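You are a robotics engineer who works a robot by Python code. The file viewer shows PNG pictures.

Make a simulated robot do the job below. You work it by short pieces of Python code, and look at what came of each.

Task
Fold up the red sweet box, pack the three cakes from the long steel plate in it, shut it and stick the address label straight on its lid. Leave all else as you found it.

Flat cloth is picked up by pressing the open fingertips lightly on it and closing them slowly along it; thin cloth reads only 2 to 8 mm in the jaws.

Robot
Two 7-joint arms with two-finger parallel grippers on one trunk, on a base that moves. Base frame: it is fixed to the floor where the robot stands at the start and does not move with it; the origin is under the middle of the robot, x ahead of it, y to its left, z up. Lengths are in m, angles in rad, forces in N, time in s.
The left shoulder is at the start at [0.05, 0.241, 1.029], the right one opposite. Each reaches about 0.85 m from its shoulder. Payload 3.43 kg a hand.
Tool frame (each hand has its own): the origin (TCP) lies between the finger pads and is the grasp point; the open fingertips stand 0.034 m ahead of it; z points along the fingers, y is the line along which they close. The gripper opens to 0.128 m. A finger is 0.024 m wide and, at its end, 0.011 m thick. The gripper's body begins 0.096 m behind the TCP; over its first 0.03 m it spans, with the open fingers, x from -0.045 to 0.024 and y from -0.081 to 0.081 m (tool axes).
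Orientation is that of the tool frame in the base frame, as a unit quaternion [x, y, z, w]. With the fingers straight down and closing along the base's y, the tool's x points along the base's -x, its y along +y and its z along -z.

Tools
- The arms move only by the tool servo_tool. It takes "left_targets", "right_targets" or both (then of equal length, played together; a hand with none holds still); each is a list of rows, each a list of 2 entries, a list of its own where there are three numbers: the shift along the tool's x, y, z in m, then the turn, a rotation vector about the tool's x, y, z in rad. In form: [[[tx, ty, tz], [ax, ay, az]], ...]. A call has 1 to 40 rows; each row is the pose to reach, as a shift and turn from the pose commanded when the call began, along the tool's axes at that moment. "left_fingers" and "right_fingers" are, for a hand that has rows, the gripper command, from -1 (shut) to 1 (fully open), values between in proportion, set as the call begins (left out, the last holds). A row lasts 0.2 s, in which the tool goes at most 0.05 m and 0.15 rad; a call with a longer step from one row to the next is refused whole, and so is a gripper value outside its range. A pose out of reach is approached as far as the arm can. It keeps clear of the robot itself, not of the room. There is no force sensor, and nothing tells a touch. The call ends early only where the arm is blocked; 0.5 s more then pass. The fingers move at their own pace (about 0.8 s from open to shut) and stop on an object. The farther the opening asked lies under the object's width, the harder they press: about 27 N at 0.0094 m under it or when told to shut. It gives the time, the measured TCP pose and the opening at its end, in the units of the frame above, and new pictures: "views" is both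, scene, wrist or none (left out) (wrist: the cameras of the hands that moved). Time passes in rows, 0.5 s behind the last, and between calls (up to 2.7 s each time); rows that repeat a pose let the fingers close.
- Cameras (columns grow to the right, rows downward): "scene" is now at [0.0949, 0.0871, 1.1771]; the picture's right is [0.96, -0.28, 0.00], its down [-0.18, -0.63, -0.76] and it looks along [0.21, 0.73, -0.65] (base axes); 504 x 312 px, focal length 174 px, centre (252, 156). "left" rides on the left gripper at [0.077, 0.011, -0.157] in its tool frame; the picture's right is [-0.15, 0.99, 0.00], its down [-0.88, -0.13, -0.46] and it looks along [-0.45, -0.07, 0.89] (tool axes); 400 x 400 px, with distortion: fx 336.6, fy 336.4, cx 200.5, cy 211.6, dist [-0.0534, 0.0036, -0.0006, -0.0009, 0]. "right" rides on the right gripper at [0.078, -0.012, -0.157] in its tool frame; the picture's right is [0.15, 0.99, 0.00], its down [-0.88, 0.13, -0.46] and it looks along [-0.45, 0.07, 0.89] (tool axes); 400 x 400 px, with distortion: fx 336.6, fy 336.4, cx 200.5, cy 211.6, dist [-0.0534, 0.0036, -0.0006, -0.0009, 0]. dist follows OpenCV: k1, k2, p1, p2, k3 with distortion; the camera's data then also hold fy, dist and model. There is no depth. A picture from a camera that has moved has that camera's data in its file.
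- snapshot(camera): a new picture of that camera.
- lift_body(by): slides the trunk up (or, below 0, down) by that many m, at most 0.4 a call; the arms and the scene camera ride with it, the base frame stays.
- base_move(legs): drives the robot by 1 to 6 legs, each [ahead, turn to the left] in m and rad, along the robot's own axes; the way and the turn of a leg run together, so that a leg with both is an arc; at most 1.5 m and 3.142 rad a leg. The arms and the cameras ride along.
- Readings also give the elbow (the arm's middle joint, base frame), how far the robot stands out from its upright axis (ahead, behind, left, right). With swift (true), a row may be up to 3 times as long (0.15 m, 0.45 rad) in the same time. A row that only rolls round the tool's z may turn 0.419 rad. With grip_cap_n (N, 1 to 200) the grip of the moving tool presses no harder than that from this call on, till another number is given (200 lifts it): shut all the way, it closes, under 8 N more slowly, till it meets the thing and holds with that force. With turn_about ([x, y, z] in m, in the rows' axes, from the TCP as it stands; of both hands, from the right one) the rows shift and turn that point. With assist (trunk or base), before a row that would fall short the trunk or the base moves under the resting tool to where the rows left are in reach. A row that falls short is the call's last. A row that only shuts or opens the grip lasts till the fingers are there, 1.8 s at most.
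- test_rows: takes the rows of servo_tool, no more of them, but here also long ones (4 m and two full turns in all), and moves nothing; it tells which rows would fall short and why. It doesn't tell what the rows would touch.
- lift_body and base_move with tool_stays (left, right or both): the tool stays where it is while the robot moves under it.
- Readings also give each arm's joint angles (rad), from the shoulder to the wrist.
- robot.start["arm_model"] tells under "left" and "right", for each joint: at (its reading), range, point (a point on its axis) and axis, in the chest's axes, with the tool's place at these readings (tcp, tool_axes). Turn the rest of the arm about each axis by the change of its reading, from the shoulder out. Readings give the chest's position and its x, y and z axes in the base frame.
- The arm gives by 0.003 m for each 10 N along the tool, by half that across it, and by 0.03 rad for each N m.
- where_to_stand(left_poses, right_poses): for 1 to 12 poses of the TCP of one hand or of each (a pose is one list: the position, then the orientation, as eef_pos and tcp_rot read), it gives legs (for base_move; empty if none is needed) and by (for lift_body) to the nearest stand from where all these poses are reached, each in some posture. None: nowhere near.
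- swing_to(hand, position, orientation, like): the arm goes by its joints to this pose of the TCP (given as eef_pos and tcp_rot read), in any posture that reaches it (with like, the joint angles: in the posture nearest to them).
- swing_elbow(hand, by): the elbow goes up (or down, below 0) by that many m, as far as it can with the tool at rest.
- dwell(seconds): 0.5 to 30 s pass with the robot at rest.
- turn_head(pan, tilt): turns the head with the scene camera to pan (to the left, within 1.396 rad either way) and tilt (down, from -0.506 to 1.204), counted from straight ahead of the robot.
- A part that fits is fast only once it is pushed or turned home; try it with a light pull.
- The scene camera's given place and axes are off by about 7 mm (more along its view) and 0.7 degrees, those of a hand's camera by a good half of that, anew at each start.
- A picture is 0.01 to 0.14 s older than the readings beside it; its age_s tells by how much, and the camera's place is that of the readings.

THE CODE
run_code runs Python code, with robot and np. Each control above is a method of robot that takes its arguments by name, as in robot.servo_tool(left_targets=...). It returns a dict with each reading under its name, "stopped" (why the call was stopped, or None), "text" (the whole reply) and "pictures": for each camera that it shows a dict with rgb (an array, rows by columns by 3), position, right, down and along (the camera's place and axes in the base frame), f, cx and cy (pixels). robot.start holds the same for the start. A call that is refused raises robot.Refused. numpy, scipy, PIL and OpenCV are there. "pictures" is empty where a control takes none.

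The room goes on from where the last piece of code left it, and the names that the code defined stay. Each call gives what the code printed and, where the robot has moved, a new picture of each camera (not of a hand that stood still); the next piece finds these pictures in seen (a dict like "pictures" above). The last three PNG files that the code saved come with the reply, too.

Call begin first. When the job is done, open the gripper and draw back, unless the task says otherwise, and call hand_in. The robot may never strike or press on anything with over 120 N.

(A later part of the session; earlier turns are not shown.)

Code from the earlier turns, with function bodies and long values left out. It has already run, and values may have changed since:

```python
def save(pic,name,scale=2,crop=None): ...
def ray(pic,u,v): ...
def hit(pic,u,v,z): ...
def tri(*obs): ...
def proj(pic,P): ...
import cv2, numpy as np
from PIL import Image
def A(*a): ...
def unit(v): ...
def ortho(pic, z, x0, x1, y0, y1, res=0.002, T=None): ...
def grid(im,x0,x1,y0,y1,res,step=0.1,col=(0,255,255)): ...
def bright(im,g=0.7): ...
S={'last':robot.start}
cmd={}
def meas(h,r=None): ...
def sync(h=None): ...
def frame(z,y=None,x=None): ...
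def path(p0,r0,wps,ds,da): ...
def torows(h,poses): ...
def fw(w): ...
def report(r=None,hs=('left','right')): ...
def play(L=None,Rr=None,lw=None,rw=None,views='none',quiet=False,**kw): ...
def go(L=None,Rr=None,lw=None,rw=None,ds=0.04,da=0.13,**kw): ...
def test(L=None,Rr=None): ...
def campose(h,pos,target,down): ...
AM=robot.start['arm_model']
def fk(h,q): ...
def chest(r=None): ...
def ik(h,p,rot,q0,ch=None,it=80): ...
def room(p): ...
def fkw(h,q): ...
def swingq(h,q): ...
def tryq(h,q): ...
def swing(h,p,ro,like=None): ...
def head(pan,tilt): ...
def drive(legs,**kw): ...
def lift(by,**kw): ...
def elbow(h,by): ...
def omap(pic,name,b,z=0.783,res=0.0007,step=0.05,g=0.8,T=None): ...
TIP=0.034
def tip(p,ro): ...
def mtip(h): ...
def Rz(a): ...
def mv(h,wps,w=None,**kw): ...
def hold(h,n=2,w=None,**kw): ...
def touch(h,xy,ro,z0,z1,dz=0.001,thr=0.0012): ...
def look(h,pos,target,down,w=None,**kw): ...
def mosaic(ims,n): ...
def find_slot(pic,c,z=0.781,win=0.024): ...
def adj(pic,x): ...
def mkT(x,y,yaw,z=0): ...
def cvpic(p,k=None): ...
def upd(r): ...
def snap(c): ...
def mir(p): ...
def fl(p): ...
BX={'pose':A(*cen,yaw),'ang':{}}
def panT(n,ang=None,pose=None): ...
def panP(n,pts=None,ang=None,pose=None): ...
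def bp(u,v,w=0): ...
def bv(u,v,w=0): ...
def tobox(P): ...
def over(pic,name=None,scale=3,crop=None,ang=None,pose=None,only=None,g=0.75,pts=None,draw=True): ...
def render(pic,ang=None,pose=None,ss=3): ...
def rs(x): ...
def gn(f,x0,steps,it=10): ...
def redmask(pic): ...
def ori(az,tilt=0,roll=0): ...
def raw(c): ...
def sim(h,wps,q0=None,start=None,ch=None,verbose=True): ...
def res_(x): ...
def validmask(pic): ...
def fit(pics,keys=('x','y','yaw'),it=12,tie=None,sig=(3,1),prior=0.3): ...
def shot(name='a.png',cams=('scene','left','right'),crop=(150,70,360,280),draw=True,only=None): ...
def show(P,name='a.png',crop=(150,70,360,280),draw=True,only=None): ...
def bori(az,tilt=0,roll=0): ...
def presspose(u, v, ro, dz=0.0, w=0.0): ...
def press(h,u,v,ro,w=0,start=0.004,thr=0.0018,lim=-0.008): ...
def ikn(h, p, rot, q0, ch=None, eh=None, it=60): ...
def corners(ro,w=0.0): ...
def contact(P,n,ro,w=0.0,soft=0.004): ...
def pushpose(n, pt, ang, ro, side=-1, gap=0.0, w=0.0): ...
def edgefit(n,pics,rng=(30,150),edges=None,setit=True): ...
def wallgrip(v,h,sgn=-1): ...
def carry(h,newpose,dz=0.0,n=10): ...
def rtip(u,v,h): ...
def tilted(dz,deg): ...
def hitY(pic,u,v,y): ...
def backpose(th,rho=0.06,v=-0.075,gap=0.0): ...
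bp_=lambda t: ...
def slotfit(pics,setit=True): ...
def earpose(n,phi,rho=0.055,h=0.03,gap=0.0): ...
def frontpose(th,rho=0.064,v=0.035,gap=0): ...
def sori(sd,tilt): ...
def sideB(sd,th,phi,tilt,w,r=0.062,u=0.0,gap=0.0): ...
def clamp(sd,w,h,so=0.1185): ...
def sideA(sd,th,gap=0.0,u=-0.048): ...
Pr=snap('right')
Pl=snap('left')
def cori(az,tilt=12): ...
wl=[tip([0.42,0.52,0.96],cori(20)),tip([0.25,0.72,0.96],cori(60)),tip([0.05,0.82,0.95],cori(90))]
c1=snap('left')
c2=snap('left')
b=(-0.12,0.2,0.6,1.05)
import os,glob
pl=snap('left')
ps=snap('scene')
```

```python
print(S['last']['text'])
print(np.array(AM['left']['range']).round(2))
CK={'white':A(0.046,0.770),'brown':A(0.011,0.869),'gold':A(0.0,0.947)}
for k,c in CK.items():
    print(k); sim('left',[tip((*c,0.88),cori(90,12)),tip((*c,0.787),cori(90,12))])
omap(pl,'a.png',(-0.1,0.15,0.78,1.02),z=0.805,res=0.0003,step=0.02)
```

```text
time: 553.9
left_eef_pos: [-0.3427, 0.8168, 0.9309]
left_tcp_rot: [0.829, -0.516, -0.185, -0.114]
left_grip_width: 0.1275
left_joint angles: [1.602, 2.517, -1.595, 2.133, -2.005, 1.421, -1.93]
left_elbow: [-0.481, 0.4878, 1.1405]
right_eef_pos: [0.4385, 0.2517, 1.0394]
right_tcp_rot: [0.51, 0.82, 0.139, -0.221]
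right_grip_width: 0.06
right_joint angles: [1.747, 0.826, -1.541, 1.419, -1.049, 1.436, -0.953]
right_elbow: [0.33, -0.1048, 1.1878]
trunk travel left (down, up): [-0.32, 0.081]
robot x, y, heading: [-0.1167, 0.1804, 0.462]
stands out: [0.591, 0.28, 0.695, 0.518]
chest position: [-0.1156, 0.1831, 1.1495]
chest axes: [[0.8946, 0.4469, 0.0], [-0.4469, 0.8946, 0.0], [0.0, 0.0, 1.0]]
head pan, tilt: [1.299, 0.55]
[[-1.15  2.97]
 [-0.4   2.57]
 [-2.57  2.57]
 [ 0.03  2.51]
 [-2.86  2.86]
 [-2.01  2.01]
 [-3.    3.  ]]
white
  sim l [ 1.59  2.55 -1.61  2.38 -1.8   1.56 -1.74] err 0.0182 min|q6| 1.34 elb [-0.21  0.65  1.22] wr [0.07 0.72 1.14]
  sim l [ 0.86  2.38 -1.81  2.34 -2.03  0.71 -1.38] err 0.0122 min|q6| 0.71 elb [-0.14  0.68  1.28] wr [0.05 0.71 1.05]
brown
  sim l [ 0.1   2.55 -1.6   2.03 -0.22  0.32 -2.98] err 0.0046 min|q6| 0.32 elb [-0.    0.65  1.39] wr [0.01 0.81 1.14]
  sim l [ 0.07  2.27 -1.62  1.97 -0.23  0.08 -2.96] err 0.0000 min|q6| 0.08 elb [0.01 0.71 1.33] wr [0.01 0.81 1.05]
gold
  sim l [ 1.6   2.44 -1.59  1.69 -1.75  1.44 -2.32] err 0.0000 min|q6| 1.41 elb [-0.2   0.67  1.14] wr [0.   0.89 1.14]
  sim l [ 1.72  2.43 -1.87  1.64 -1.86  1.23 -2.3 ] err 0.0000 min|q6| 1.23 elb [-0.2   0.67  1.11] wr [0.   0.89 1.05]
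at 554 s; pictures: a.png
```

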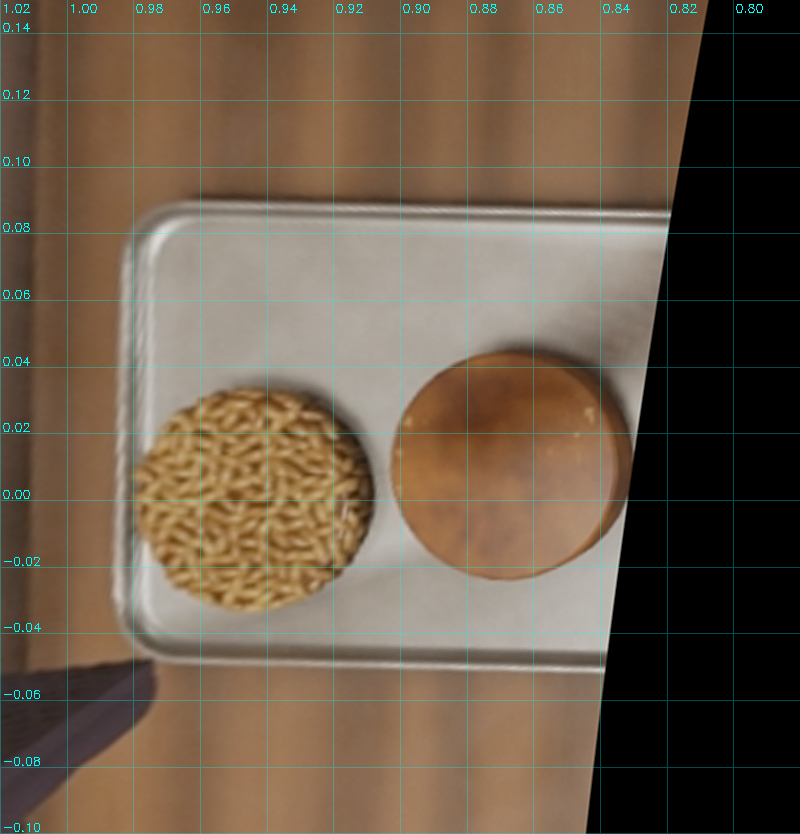

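```python
r=drive([[-0.2,0.0]],tool_stays='left'); sync(); report()
ps=head(0.95,0.65); save(ps,'b.png',2)
for k,c in CK.items():
    print(k); sim('left',[tip((*c,0.88),cori(90,12)),tip((*c,0.787),cori(90,12))])
```

```text
base [-0.2258  0.209   0.011 ] None
L p [0.0486 0.8835 0.9299] err mm [0. 0. 0.] rot err [0. 0. 0.] w 0.1275 elb [-0.251, 0.758, 1.148] q [1.56, 1.86, -1.57, 1.84, -2.01, 1.55, -1.59]
R p [0.305  0.0307 1.0396] err mm [0. 0. 0.] rot err [0. 0. 0.] w 0.06 elb [0.054, -0.239, 1.19] q [1.75, 0.83, -1.54, 1.42, -1.05, 1.44, -0.95]
white
  sim l [ 1.59  1.86 -1.59  2.08 -1.78  1.61 -1.37] err 0.0000 min|q6| 1.57 elb [-0.25  0.75  1.15] wr [0.05 0.71 1.14]
  sim l [ 1.48  1.81 -1.82  2.03 -1.92  1.31 -1.28] err 0.0000 min|q6| 1.31 elb [-0.24  0.76  1.15] wr [0.05 0.71 1.05]
brown
  sim l [ 1.58  1.97 -1.59  1.82 -1.78  1.53 -1.73] err 0.0000 min|q6| 1.53 elb [-0.28  0.75  1.15] wr [0.01 0.81 1.14]
  sim l [ 1.53  1.91 -1.85  1.77 -1.84  1.23 -1.65] err 0.0000 min|q6| 1.23 elb [-0.27  0.75  1.15] wr [0.01 0.81 1.05]
gold
  sim l [ 1.58  1.91 -1.59  1.5  -1.77  1.48 -1.98] err 0.0000 min|q6| 1.48 elb [-0.27  0.75  1.15] wr [0.   0.89 1.14]
  sim l [ 1.54  1.86 -1.86  1.45 -1.73  1.18 -1.92] err 0.0000 min|q6| 1.18 elb [-0.25  0.75  1.14] wr [0.   0.89 1.05]
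at 560 s; pictures: scene, right, b.png
```

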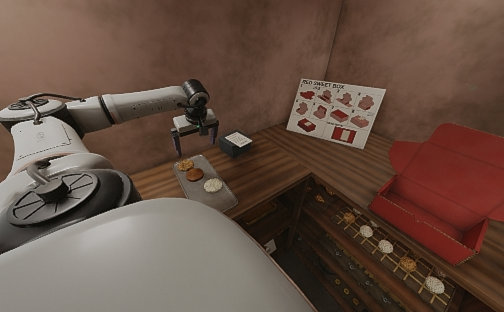

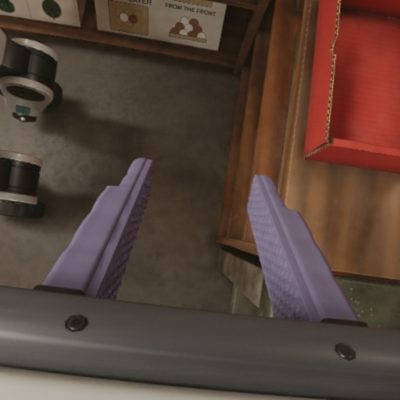

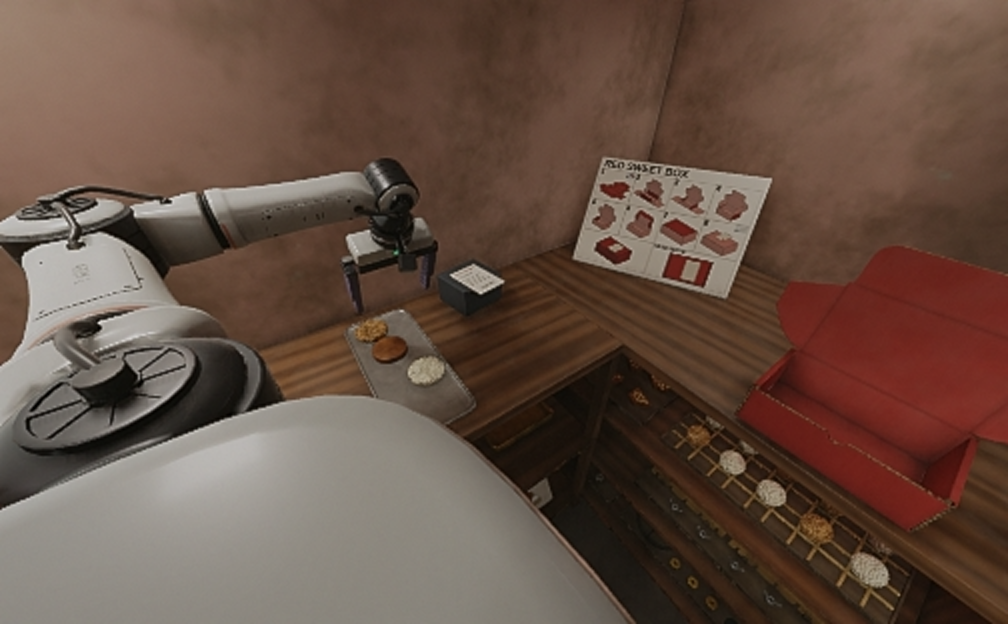

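```python
v1=tip((0.03,0.83,0.85),cori(90,45))
sim('left',[v1])
mv('left',v1); pk1=hold('left',1,views='wrist',quiet=True)['pictures']['left']
v2=tip((0.035,0.80,0.87),cori(90,0))
mv('left',v2); pk2=hold('left',1,views='wrist',quiet=True)['pictures']['left']
save(pk1,'a.png',2.5); save(pk2,'b.png',2.5)
print(pk1['position'],pk2['position'])
```

```text
sim l [ 1.38  1.76 -1.81  2.25 -2.49  1.65 -0.96] err 0.0000 min|q6| 1.54 elb [-0.22  0.76  1.15] wr [0.03 0.64 1.04]
L p [0.0309 0.8077 0.8757] err mm [0.9 1.8 1.7] rot err [ 0.001 -0.007 -0.001] w 0.1275 elb [-0.222, 0.764, 1.156] q [1.34, 1.77, -1.78, 2.26, -2.49, 1.65, -0.95]
L p [0.0346 0.7998 0.9036] err mm [-0.4 -0.2 -0.4] rot err [-0.001  0.002 -0.007] w 0.1275 elb [-0.263, 0.755, 1.141] q [1.55, 1.9, -1.57, 1.82, -1.57, 1.56, -1.67]
[0.018  0.6344 0.9363] [0.0221 0.7231 1.0685]
at 563 s; pictures: scene, left, a.png, b.png
```

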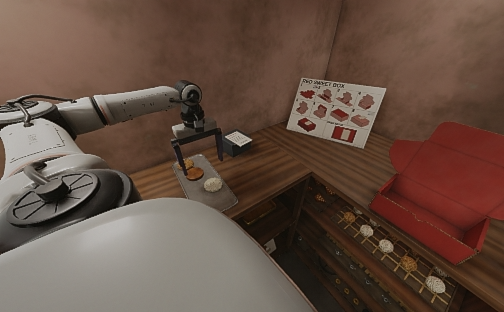

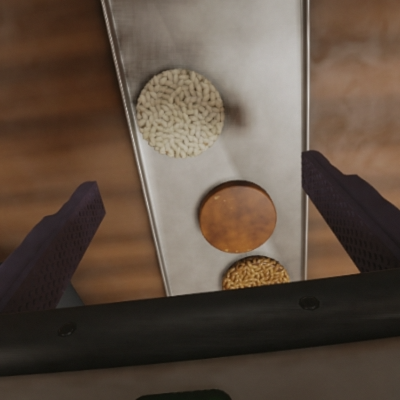

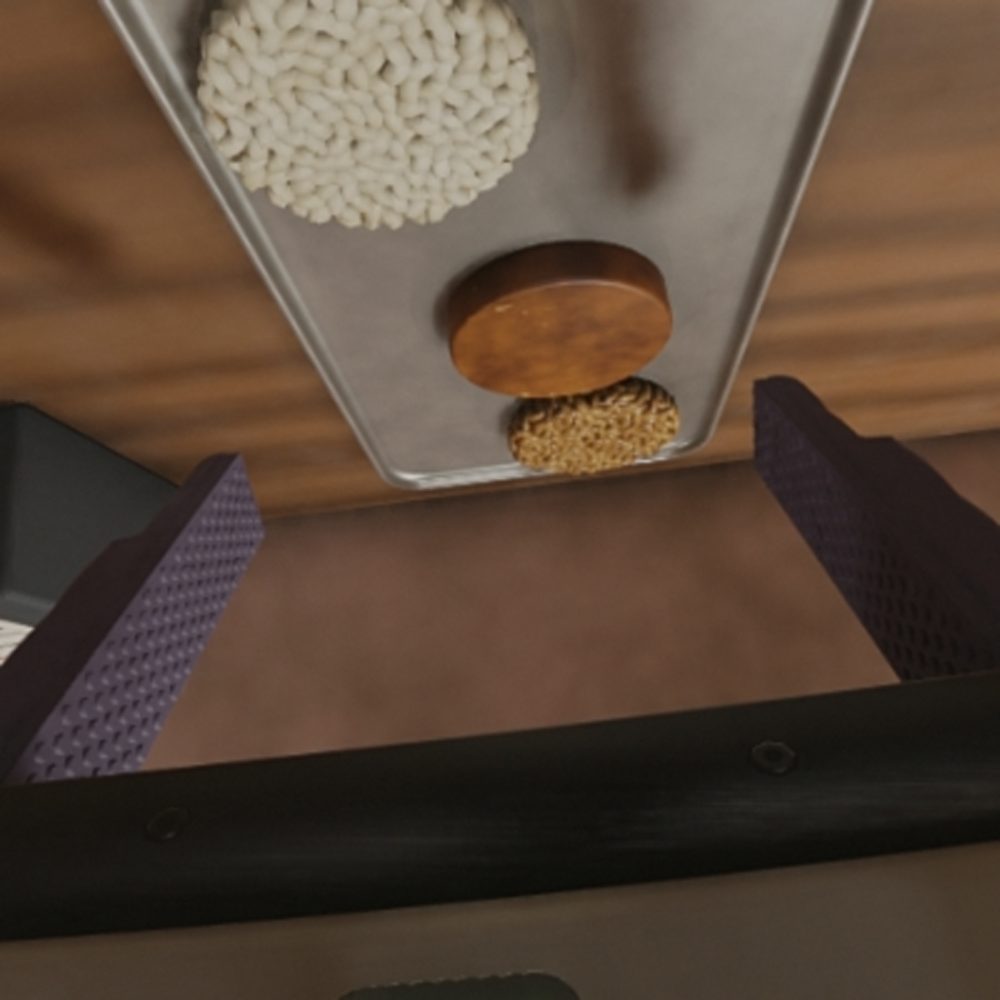

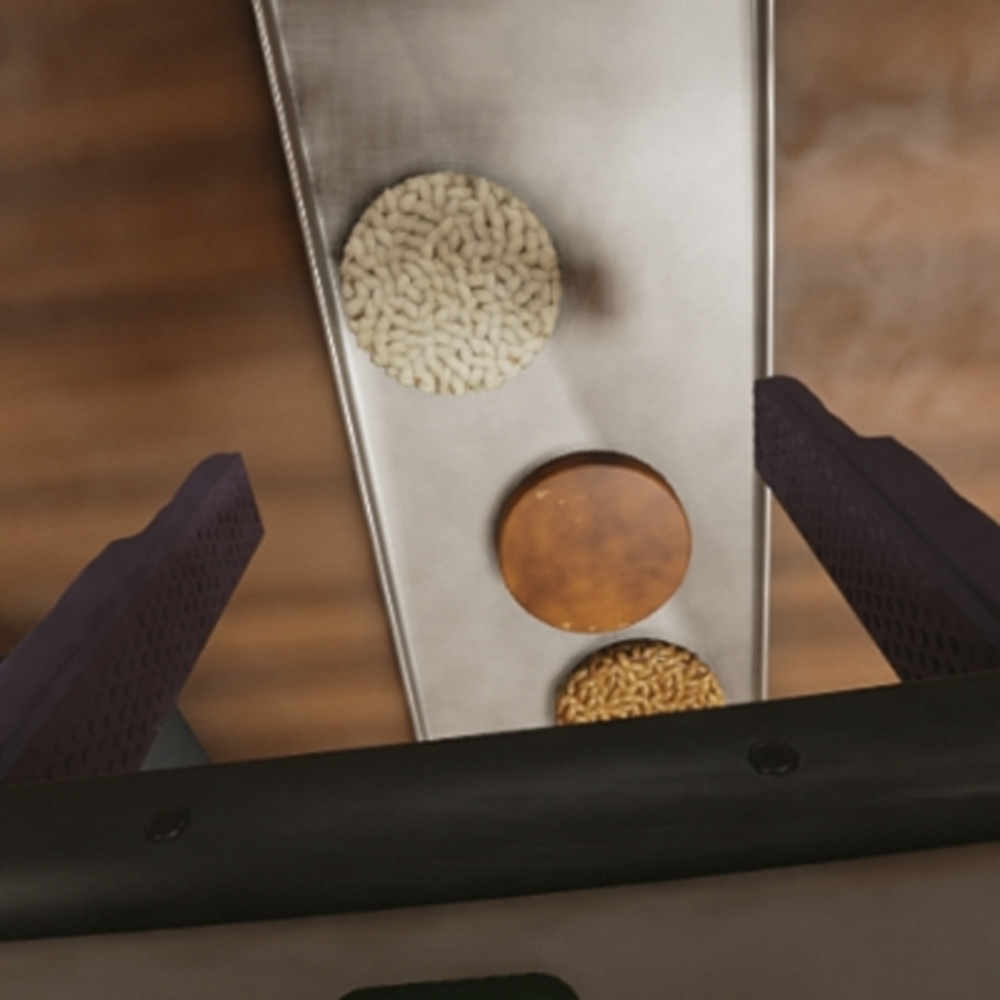

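```python
def px(u,v,s=2.5): return ((u+0.5)/s-0.5,(v+0.5)/s-0.5)
def sweep(pa,pb,b,zs,res=0.0005):
    out=[]
    for z in zs:
        a=ortho(pa,z,*b,res=res).astype(float).mean(2); c=ortho(pb,z,*b,res=res).astype(float).mean(2)
        a=cv2.GaussianBlur(a,(0,0),1.5)-cv2.GaussianBlur(a,(0,0),6); c=cv2.GaussianBlur(c,(0,0),1.5)-cv2.GaussianBlur(c,(0,0),6)
        out.append((a*c).sum()/np.sqrt((a*a).sum()*(c*c).sum()))
    i=int(np.argmax(out)); return round(zs[i],4),round(out[i],2)
zs=np.arange(0.775,0.82,0.0005)
print('white',sweep(pk1,pk2,(0.025,0.065,0.765,0.795),zs))
print('gold',sweep(pk1,pl,(-0.02,0.02,0.93,0.965),zs))
print('brown',sweep(pk1,pk2,(-0.005,0.03,0.84,0.88),zs))
print('far rim',sweep(pk1,pl,(0.04,0.075,0.975,1.0),zs))
print('rim +X',sweep(pk1,pk2,(0.075,0.1,0.8,0.9),zs))
print('rim -X',sweep(pk1,pk2,(-0.065,-0.04,0.78,0.85),zs))
print('wood',sweep(pk1,pk2,(0.1,0.14,0.8,0.88),zs))
for z in (0.78,0.782,0.8,0.803):
    print(z,[hit(pk1,*px(*q),z).round(4) for q in [(570,242),(575,283),(565,398)]])
b=(-0.08,0.12,0.70,1.0)
Image.fromarray(np.vstack([grid(bright(ortho(pk2,0.8,*b,res=0.0004),0.9),*b,0.0004,0.02),grid(bright(ortho(pk1,0.8,*b,res=0.0004),0.9),*b,0.0004,0.02)])).save('a.png')
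```

```text
white (np.float64(0.796), np.float64(0.8))
gold (np.float64(0.7965), np.float64(0.76))
brown (np.float64(0.796), np.float64(0.77))
far rim (np.float64(0.7845), np.float64(0.38))
rim +X (np.float64(0.7905), np.float64(0.93))
rim -X (np.float64(0.789), np.float64(0.79))
wood (np.float64(0.779), np.float64(0.27))
0.78 [array([0.0035, 0.8442, 0.78  ]), array([0.0025, 0.8653, 0.78  ]), array([0.0082, 0.9446, 0.78  ])]
0.782 [array([0.0037, 0.8415, 0.782 ]), array([0.0027, 0.8624, 0.782 ]), array([0.0083, 0.9406, 0.782 ])]
0.8 [array([0.0054, 0.8174, 0.8   ]), array([0.0045, 0.8358, 0.8   ]), array([0.0095, 0.9049, 0.8   ])]
0.803 [array([0.0057, 0.8133, 0.803 ]), array([0.0048, 0.8314, 0.803 ]), array([0.0097, 0.8989, 0.803 ])]
at 563 s; pictures: a.png
```

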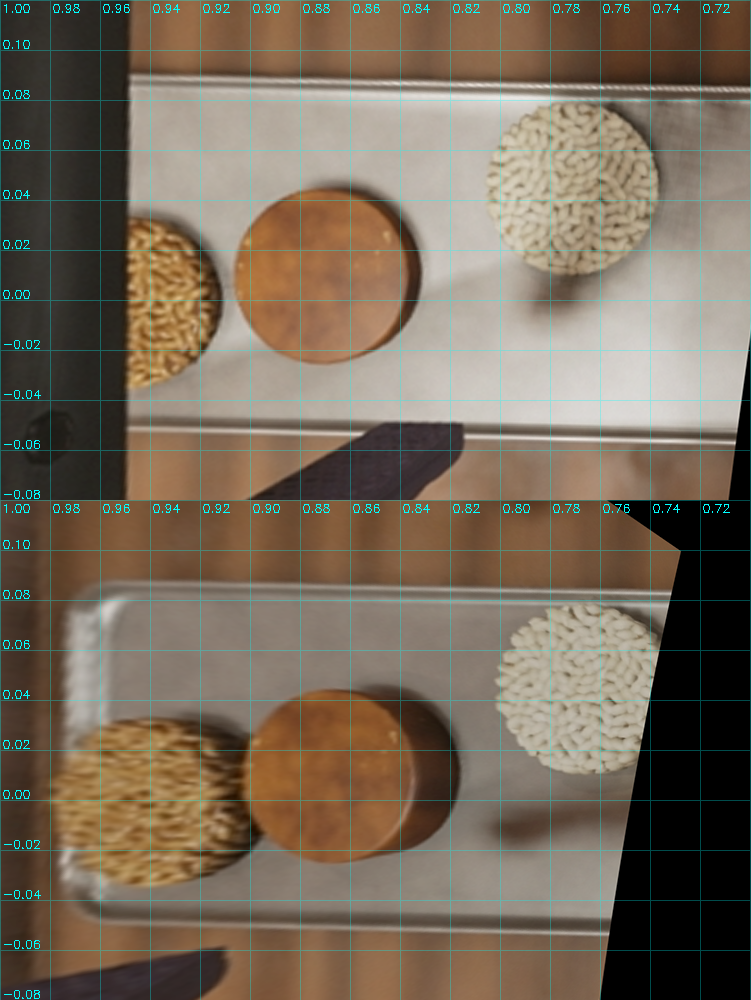

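```python
b=(-0.08,0.12,0.70,1.0)
omap(pk2,'b.png',b,z=0.796,res=0.0003,step=0.02,g=0.9)
oC=cori(0,12)
w1=tip((0.046,0.772,0.86),oC)
sim('left',[tip((0.04,0.79,0.88),cori(45,6)),w1,tip((0.046,0.772,0.787),oC)])
```

```text
sim l [ 1.56  1.96 -1.54  1.96 -1.63  1.51 -2.36] err 0.0001 min|q6| 1.51 elb [-0.28  0.75  1.14] wr [0.02 0.77 1.15]
  sim l [ 0.84  2.06 -1.18  2.11 -1.53  0.98 -2.98] err 0.0346 min|q6| 0.98 elb [-0.28  0.74  1.19] wr [0.01 0.73 1.12]
  sim l [ 0.66  1.98 -1.3   2.04 -1.62  0.7  -2.98] err 0.0314 min|q6| 0.70 elb [-0.22  0.74  1.26] wr [-0.    0.75  1.05]
at 563 s; pictures: b.png
```

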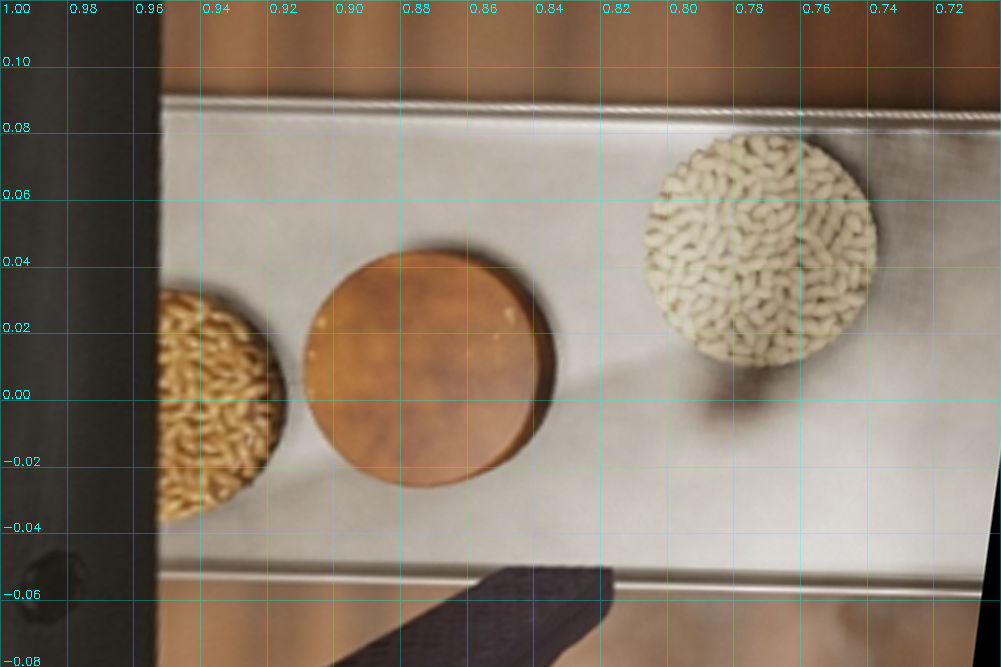

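```python
oC=cori(180,12)
cw=A(0.045,0.7715)
wps=[tip((0.04,0.79,0.88),cori(135,6)),tip((*cw,0.83),oC)]
sim('left',wps+[tip((*cw,0.787),oC)])
mv('left',wps,w=0.09); p_=hold('left',1,views='wrist')['pictures']['left']
def circ(c,z,r_=0.035,n=24): return [(c[0]+r_*np.cos(a),c[1]+r_*np.sin(a),z) for a in np.linspace(0,2*np.pi,n,endpoint=False)]
over(p_,'a.png',2.5,draw=False,pts=circ(cw,0.796),g=0.9);
omap(p_,'b.png',(-0.04,0.12,0.69,0.88),z=0.796,res=0.0002,step=0.02,g=0.9)
```

```text
sim l [ 1.54  1.83 -1.53  1.87 -1.63  1.66 -0.76] err 0.0002 min|q6| 1.57 elb [-0.24  0.76  1.14] wr [0.06 0.77 1.15]
  sim l [ 1.47  1.68 -1.63  1.74 -1.58  1.62  0.04] err 0.0000 min|q6| 1.62 elb [-0.2   0.76  1.14] wr [0.1  0.77 1.09]
  sim l [ 1.42  1.65 -1.72  1.7  -1.59  1.48  0.04] err 0.0000 min|q6| 1.48 elb [-0.19  0.76  1.14] wr [0.1  0.77 1.05]
L p [0.0514 0.7711 0.8642] err mm [-0.7 -0.4  0.9] rot err [ 0.006  0.005 -0.001] w 0.0898 elb [-0.198, 0.761, 1.145] q [1.4, 1.68, -1.56, 1.74, -1.57, 1.62, 0.04]
L p [0.0514 0.7711 0.8642] err mm [-0.7 -0.4  0.9] rot err [ 0.005  0.001 -0.003] w 0.0898 elb [-0.198, 0.766, 1.143] q [1.4, 1.68, -1.56, 1.74, -1.57, 1.62, 0.04]
at 567 s; pictures: scene, left, a.png, b.png
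```

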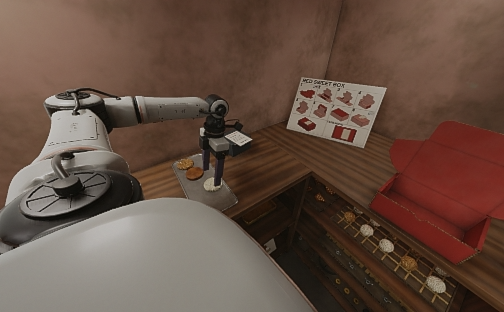

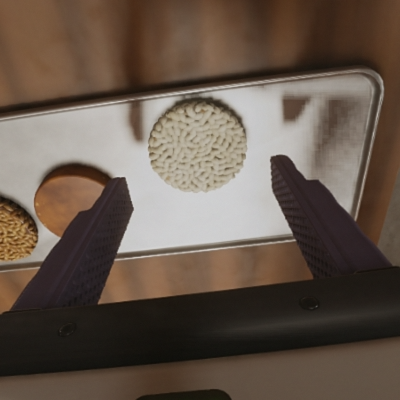

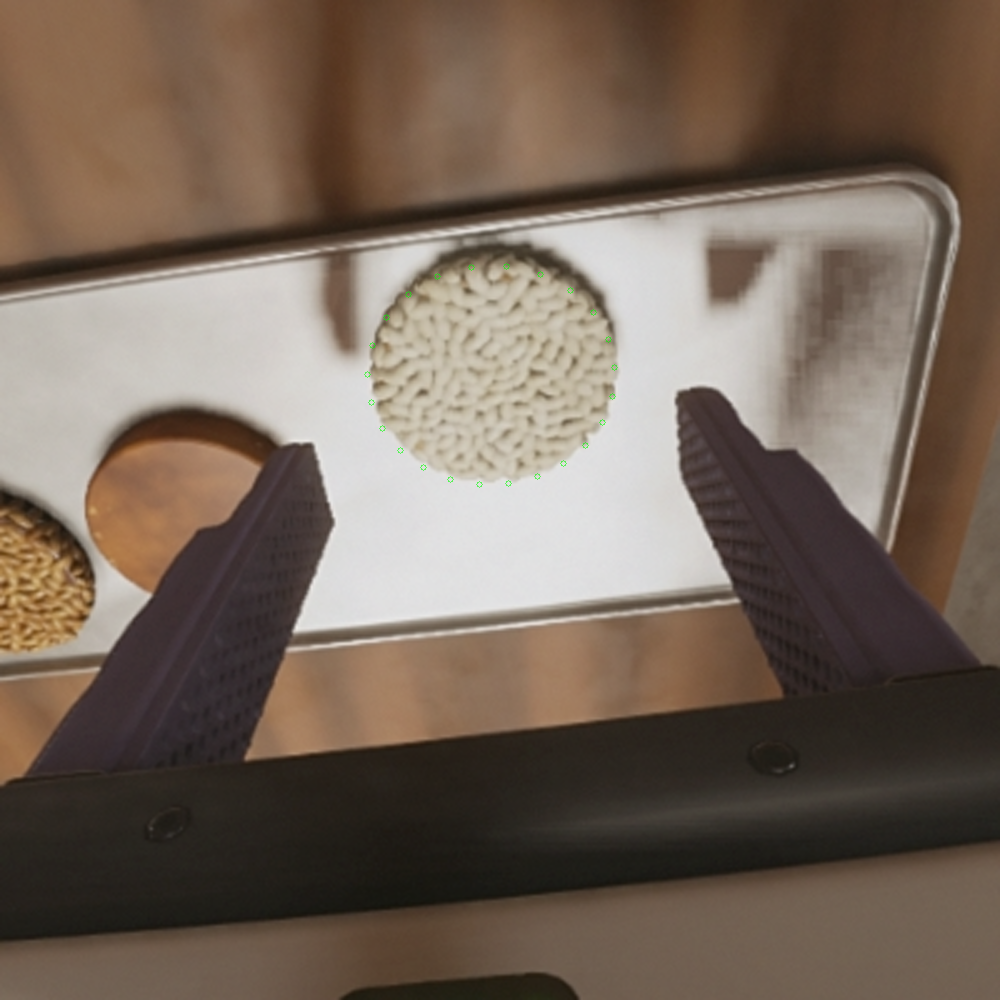

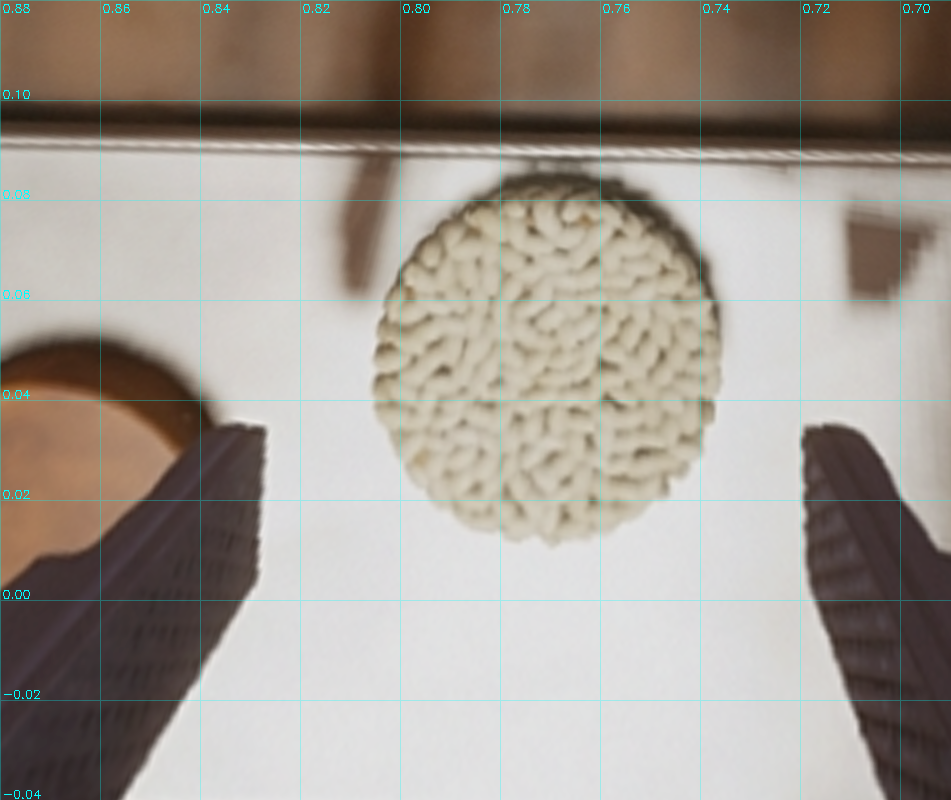

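```python
cw=A(0.0452,0.771)
mv('left',[tip((*cw,0.80),oC)],ds=0.02,quiet=True); mv('left',[tip((*cw,0.786),oC)],ds=0.007); hold('left',1)
print(mtip('left'))
r=hold('left',1,w=0.0,grip_cap_n=6); r=hold('left',3,views='wrist')
save(r['pictures']['left'],'a.png',2)
```

```text
L p [0.0531 0.7718 0.8194] err mm [0.8 0.8 0.1] rot err [ 0.005  0.001 -0.003] w 0.0898 elb [-0.183, 0.764, 1.139] q [1.32, 1.65, -1.63, 1.7, -1.59, 1.48, 0.04]
L p [0.0531 0.7718 0.8194] err mm [0.8 0.8 0.1] rot err [ 0.003  0.001 -0.005] w 0.0898 elb [-0.183, 0.764, 1.139] q [1.32, 1.65, -1.63, 1.7, -1.59, 1.48, 0.04]
[0.0459 0.772  0.7862]
L p [0.053  0.7717 0.8194] err mm [0.7 0.7 0.1] rot err [ 0.002 -0.     0.005] w 0.0709 elb [-0.183, 0.764, 1.139] q [1.32, 1.65, -1.62, 1.7, -1.58, 1.48, 0.04]
L p [0.053  0.7717 0.8194] err mm [0.7 0.7 0.1] rot err [ 0.002 -0.     0.005] w 0.0708 elb [-0.183, 0.764, 1.139] q [1.32, 1.65, -1.62, 1.7, -1.58, 1.48, 0.04]
at 571 s; pictures: scene, left, a.png
```

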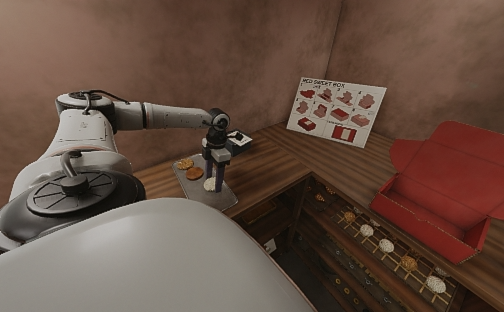

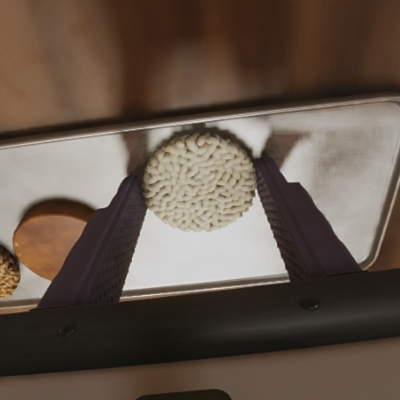

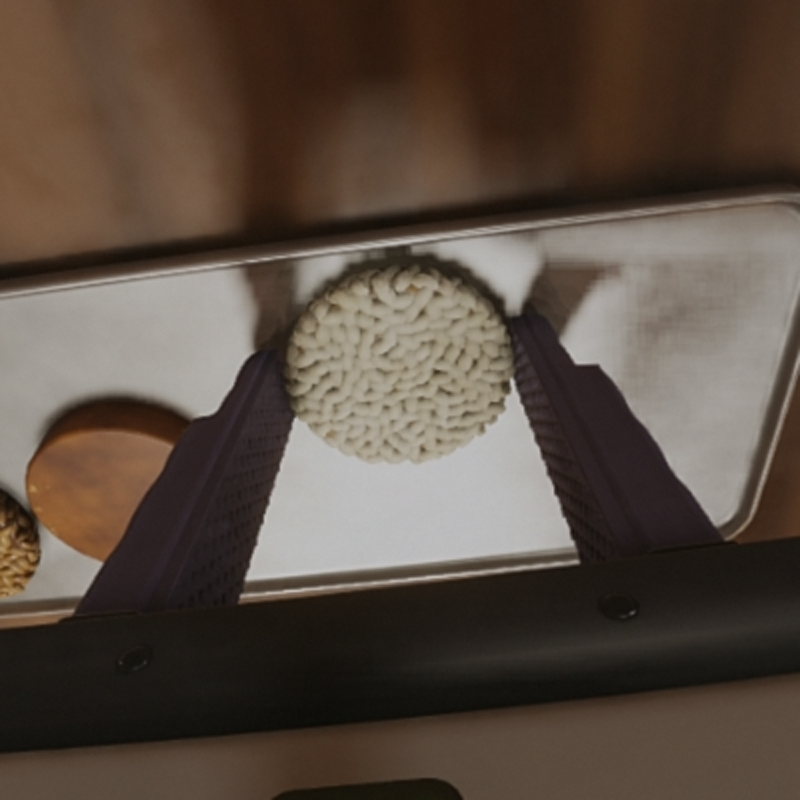

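```python
mv('left',[tip((*cw,0.80),oC)],ds=0.007,quiet=True)
r=hold('left',1,views='wrist'); pa=r['pictures']['left']
mv('left',[tip((*cw,0.83),oC)],ds=0.015,quiet=True)
go(L=[tip((0.06,0.74,0.88),cori(135,12)),tip((0.08,0.71,0.91),cori(90,12))],Rr=[tip((0.24,-0.05,1.01),cmd['right'][1])],da=0.12)
r=hold('left',1,views='wrist'); pb=r['pictures']['left']
save(np.hstack([pa['rgb'],pb['rgb']]),'a.png',1.6)
```

```text
L p [0.0514 0.7711 0.8335] err mm [-0.9  0.1  0.2] rot err [ 0.002 -0.     0.005] w 0.0708 elb [-0.189, 0.765, 1.147] q [1.34, 1.66, -1.6, 1.72, -1.58, 1.52, 0.04]
L p [0.0798 0.7043 0.9436] err mm [-0.2  1.4  0.3] rot err [0.002 0.002 0.003] w 0.0708 elb [-0.197, 0.766, 1.148] q [1.4, 1.69, -1.28, 2.14, -1.68, 1.75, -1.16]
R p [ 0.2395 -0.0652  1.0386] err mm [-0.5  1.9 -0.8] rot err [ 0.001 -0.002 -0.   ] w 0.06 elb [-0.027, -0.3, 1.171] q [1.78, 1.15, -1.52, 1.61, -1.01, 1.55, -1.04]
L p [0.0798 0.7044 0.9435] err mm [-0.2  1.5  0.2] rot err [0.002 0.002 0.003] w 0.0708 elb [-0.197, 0.766, 1.148] q [1.4, 1.7, -1.28, 2.14, -1.68, 1.75, -1.16]
at 577 s; pictures: scene, right, left, a.png
```

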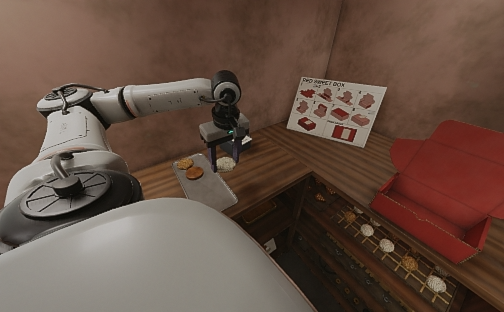

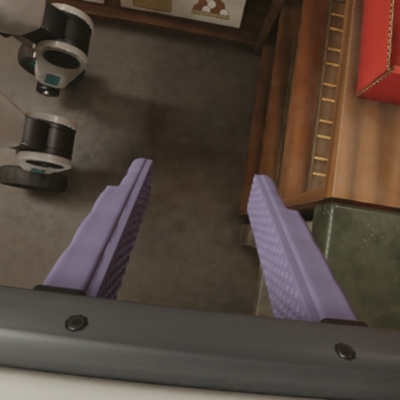

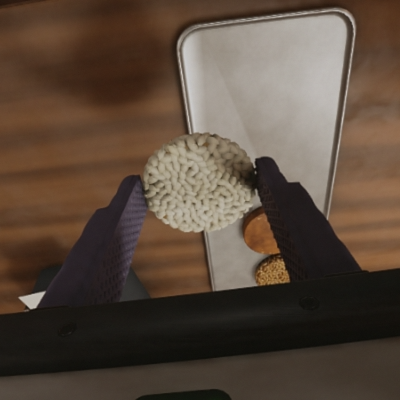

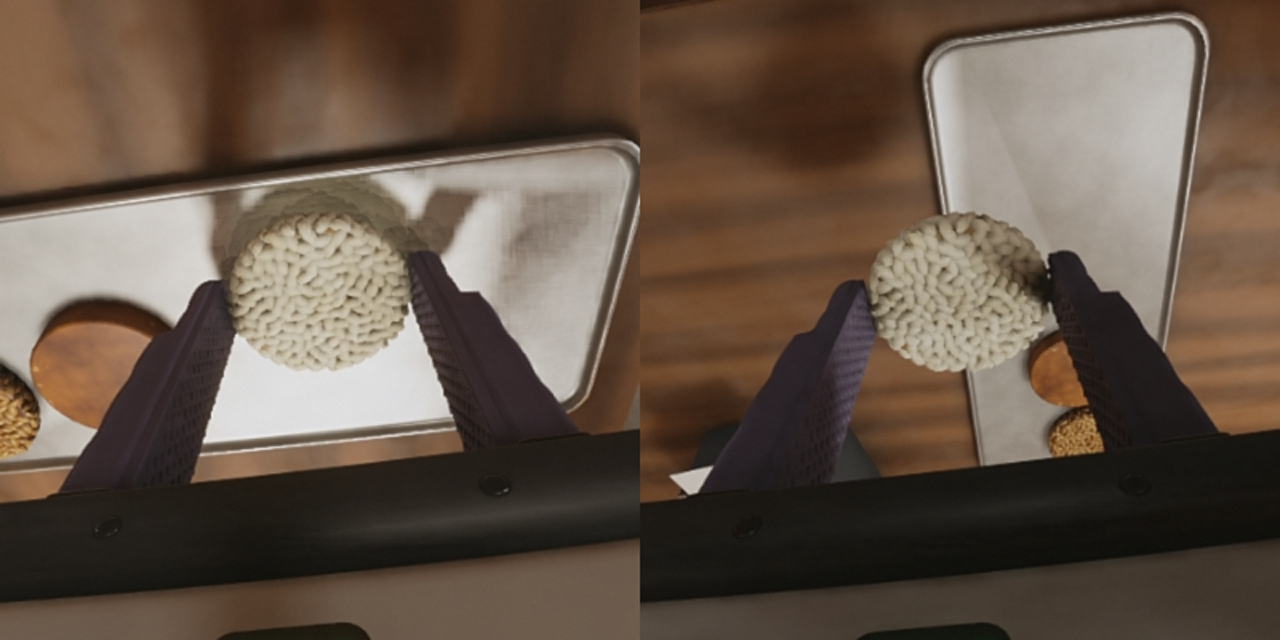

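```python
drive([[0.22,0.0]]); head(0.0,0.8)
oB=cori(0,12)
wps=[tip((0.47,0.62,0.91),cori(50,12)),tip((0.49,0.45,0.91),cori(15,12)),tip(bp(0.0,0.048,0.125),oB)]
sim('left',wps+[tip(bp(0.03,0.048,0.005),oB),tip(bp(0.03,-0.048,0.005),oB)])
mv('left',wps,ds=0.035,da=0.11)
P=shot('a.png',cams=('scene','left'),crop=(130,40,380,290))
```

```text
base [-0.0012  0.2165  0.007 ] None
  sim l [ 1.43  1.16 -1.28  1.81 -1.8   1.72 -1.67] err 0.0000 min|q6| 1.72 elb [0.18 0.73 1.12] wr [0.43 0.58 1.17]
  sim l [ 1.46  0.84 -1.31  1.88 -1.79  1.7  -1.89] err 0.0000 min|q6| 1.70 elb [0.26 0.68 1.12] wr [0.44 0.44 1.17]
  sim l [ 1.49  0.41 -1.36  1.62 -1.83  1.67 -1.99] err 0.0000 min|q6| 1.67 elb [0.34 0.56 1.12] wr [0.47 0.3  1.17]
  sim l [ 1.31  0.36 -1.48  1.44 -1.99  1.44 -2.07] err 0.0000 min|q6| 1.44 elb [0.33 0.55 1.06] wr [0.5  0.3  1.05]
  sim l [ 1.33  0.08 -1.49  1.21 -2.01  1.45 -2.01] err 0.0000 min|q6| 1.44 elb [0.35 0.46 1.06] wr [0.5  0.2  1.05]
L p [0.5152 0.2966 0.9405] err mm [-0.8 -1.9  0.4] rot err [-0.005  0.001  0.001] w 0.0708 elb [0.335, 0.565, 1.118] q [1.49, 0.4, -1.36, 1.61, -1.83, 1.67, -1.98]
at 584 s; pictures: scene, right, left, a.png
```

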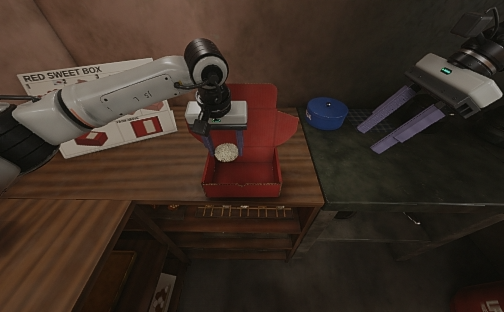

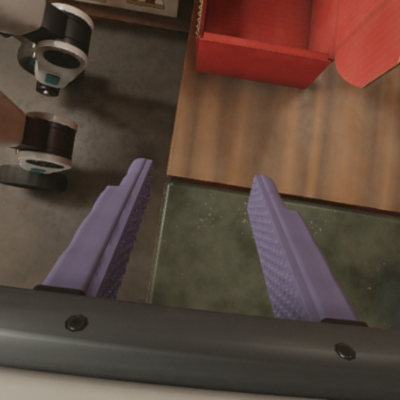

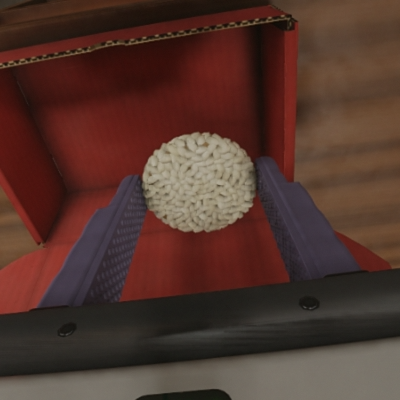

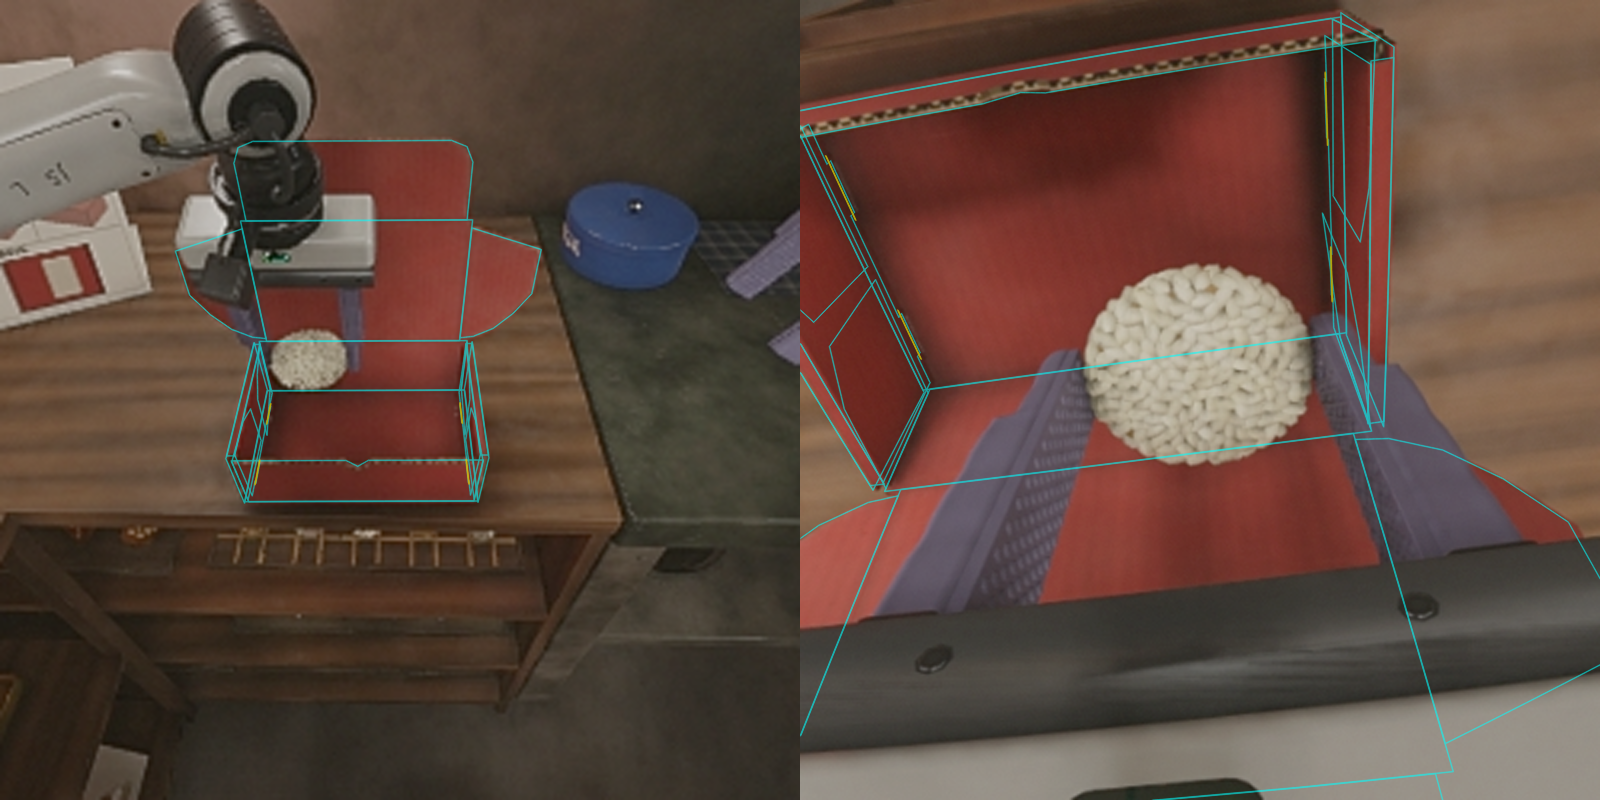

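```python
def placecake(u,v,ro,z=0.7873):
    c=bp(u,v)[:2]
    mv('left',[tip((c[0]-0.008,c[1],0.875),ro),tip((*(c-A(0.002,0)),0.82),ro)],ds=0.025,quiet=True)
    mv('left',[tip((*c,0.797),ro)],ds=0.012,quiet=True); hold('left',1,quiet=True)
    e=mtip('left')-A(*c,0.797); print('err',e)
    mv('left',[tip((*(c-e[:2]*0.7),z),ro)],ds=0.005); r=hold('left',1,views='wrist'); print(tobox(mtip('left')),mtip('left'))
    return r['pictures']['left']
pa=placecake(0.032,0.046,oB)
over(pa,'a.png',2);
```

```text
err [-0.0019  0.0005  0.0002]
L p [0.5481 0.2955 0.8209] err mm [-1.2 -0.7  0.3] rot err [-0.001 -0.    -0.001] w 0.0708 elb [0.335, 0.547, 1.066] q [1.32, 0.35, -1.48, 1.42, -1.98, 1.44, -2.08]
L p [0.548  0.2955 0.8209] err mm [-1.4 -0.7  0.3] rot err [-0.001 -0.    -0.001] w 0.0708 elb [0.335, 0.547, 1.066] q [1.32, 0.35, -1.48, 1.42, -1.98, 1.44, -2.08]
[0.0319 0.0449 0.0058] [0.5551 0.2954 0.7876]
at 588 s; pictures: scene, left, a.png
```

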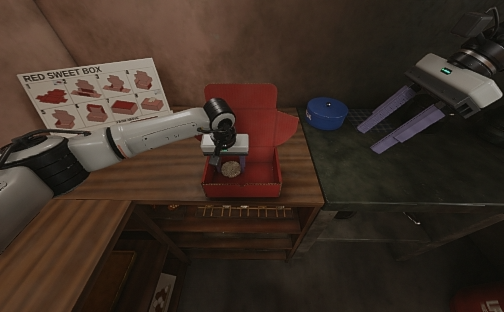

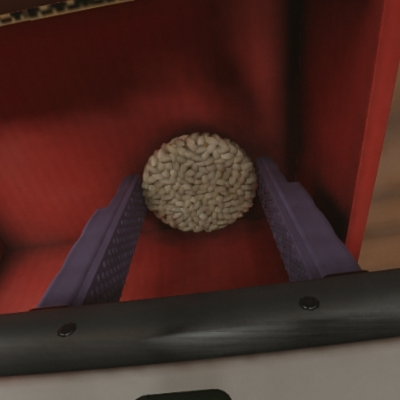

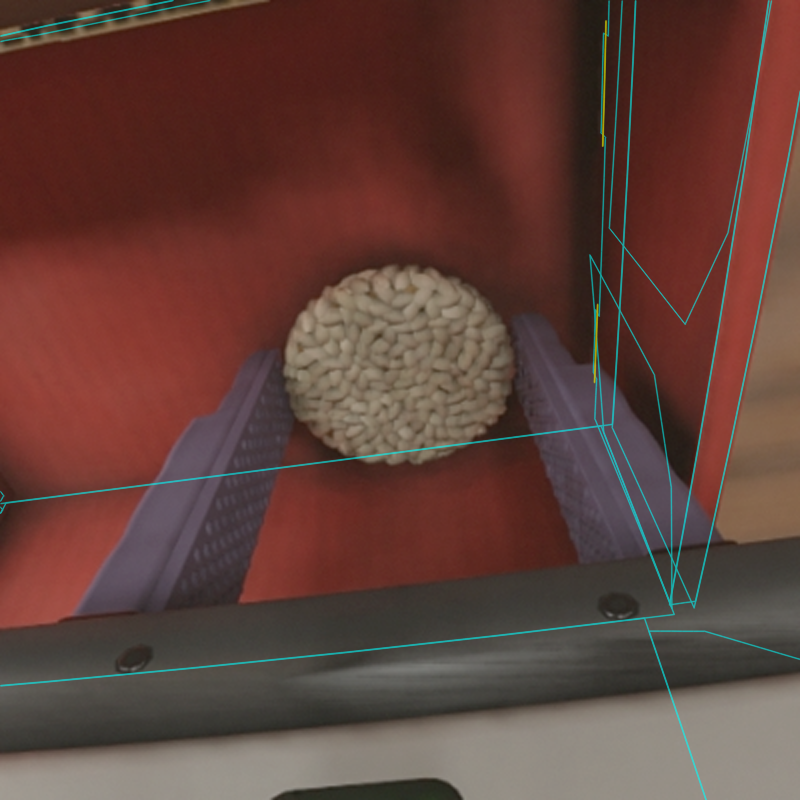

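```python
def leave(ro,w=0.079):
    hold('left',1,w=w); hold('left',1,quiet=True)
    p=cmd['left'][0]+cmd['left'][1].apply([0,0,TIP])
    mv('left',[tip(p+A(0,0,0.02),ro)],ds=0.01,quiet=True)
    mv('left',[tip(p+A(-0.01 if tobox(p)[0]>0 else 0,0,0.11),ro)],ds=0.03,quiet=True)
    return hold('left',1,views='wrist')['pictures']['left']
pa=leave(oB)
over(pa,'a.png',2,pts=circ(bp(0.032,0.045)[:2],0.797));
```

```text
L p [0.548  0.2956 0.8209] err mm [-1.3 -0.6  0.3] rot err [-0.001 -0.    -0.001] w 0.0787 elb [0.335, 0.547, 1.066] q [1.32, 0.35, -1.48, 1.42, -1.98, 1.44, -2.08]
L p [0.5377 0.2955 0.9298] err mm [-1.7 -0.7 -0.8] rot err [-0.001 -0.    -0.001] w 0.0787 elb [0.341, 0.554, 1.117] q [1.49, 0.37, -1.39, 1.51, -1.84, 1.62, -2.05]
at 592 s; pictures: scene, left, a.png
```

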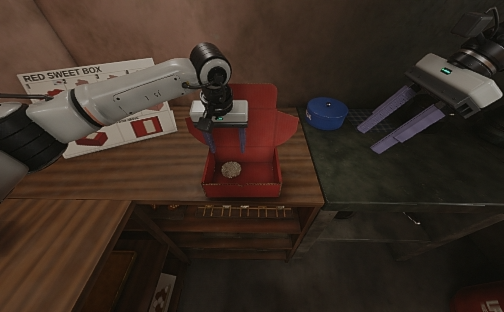

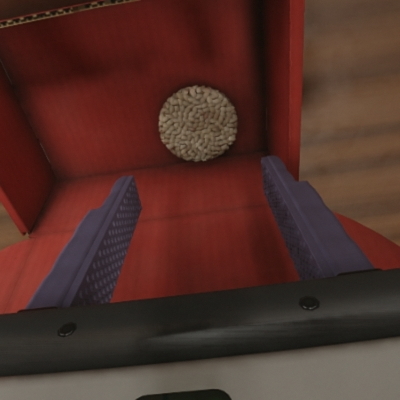

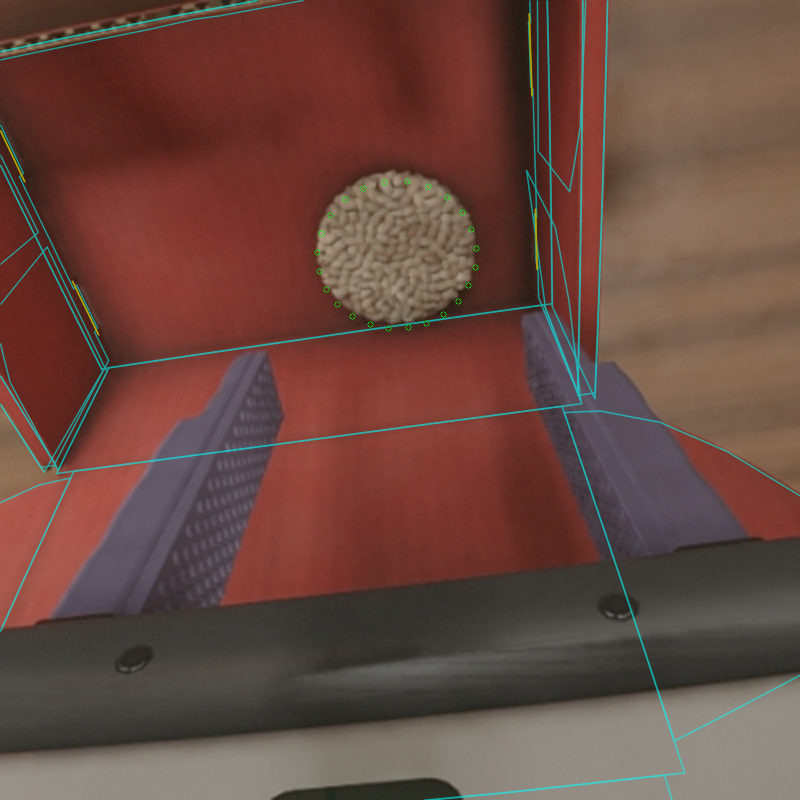

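```python
def totray():
    mv('left',[tip((0.50,0.32,0.92),oB),tip((0.49,0.45,0.92),cori(15,12)),tip((0.45,0.62,0.92),cori(50,12)),tip((0.31,0.72,0.92),cori(90,12))],quiet=True)
    drive([[-0.22,0.0]])
totray(); head(0.95,0.65)
cb=A(0.0095,0.873); oC=cori(110,12)
mv('left',[tip((*cb,0.88),oC),tip((*cb,0.83),oC)],w=0.084); p_=hold('left',1,views='wrist')['pictures']['left']
over(p_,'a.png',2.5,draw=False,pts=circ(cb,0.796),g=0.9);
omap(p_,'b.png',(-0.07,0.10,0.81,1.01),z=0.796,res=0.0002,step=0.02,g=0.9)
```

```text
base [-0.2228  0.2134  0.011 ] None
L p [0.0149 0.8695 0.8622] err mm [ 3.   3.1 -1.1] rot err [0.001 0.002 0.   ] w 0.0836 elb [-0.251, 0.755, 1.163] q [1.25, 1.88, -1.49, 1.73, -1.72, 1.38, -1.35]
L p [0.0149 0.8695 0.8622] err mm [ 3.   3.1 -1.1] rot err [0.001 0.002 0.   ] w 0.0836 elb [-0.251, 0.755, 1.163] q [1.25, 1.88, -1.49, 1.73, -1.72, 1.38, -1.35]
at 602 s; pictures: scene, right, left, a.png, b.png
```

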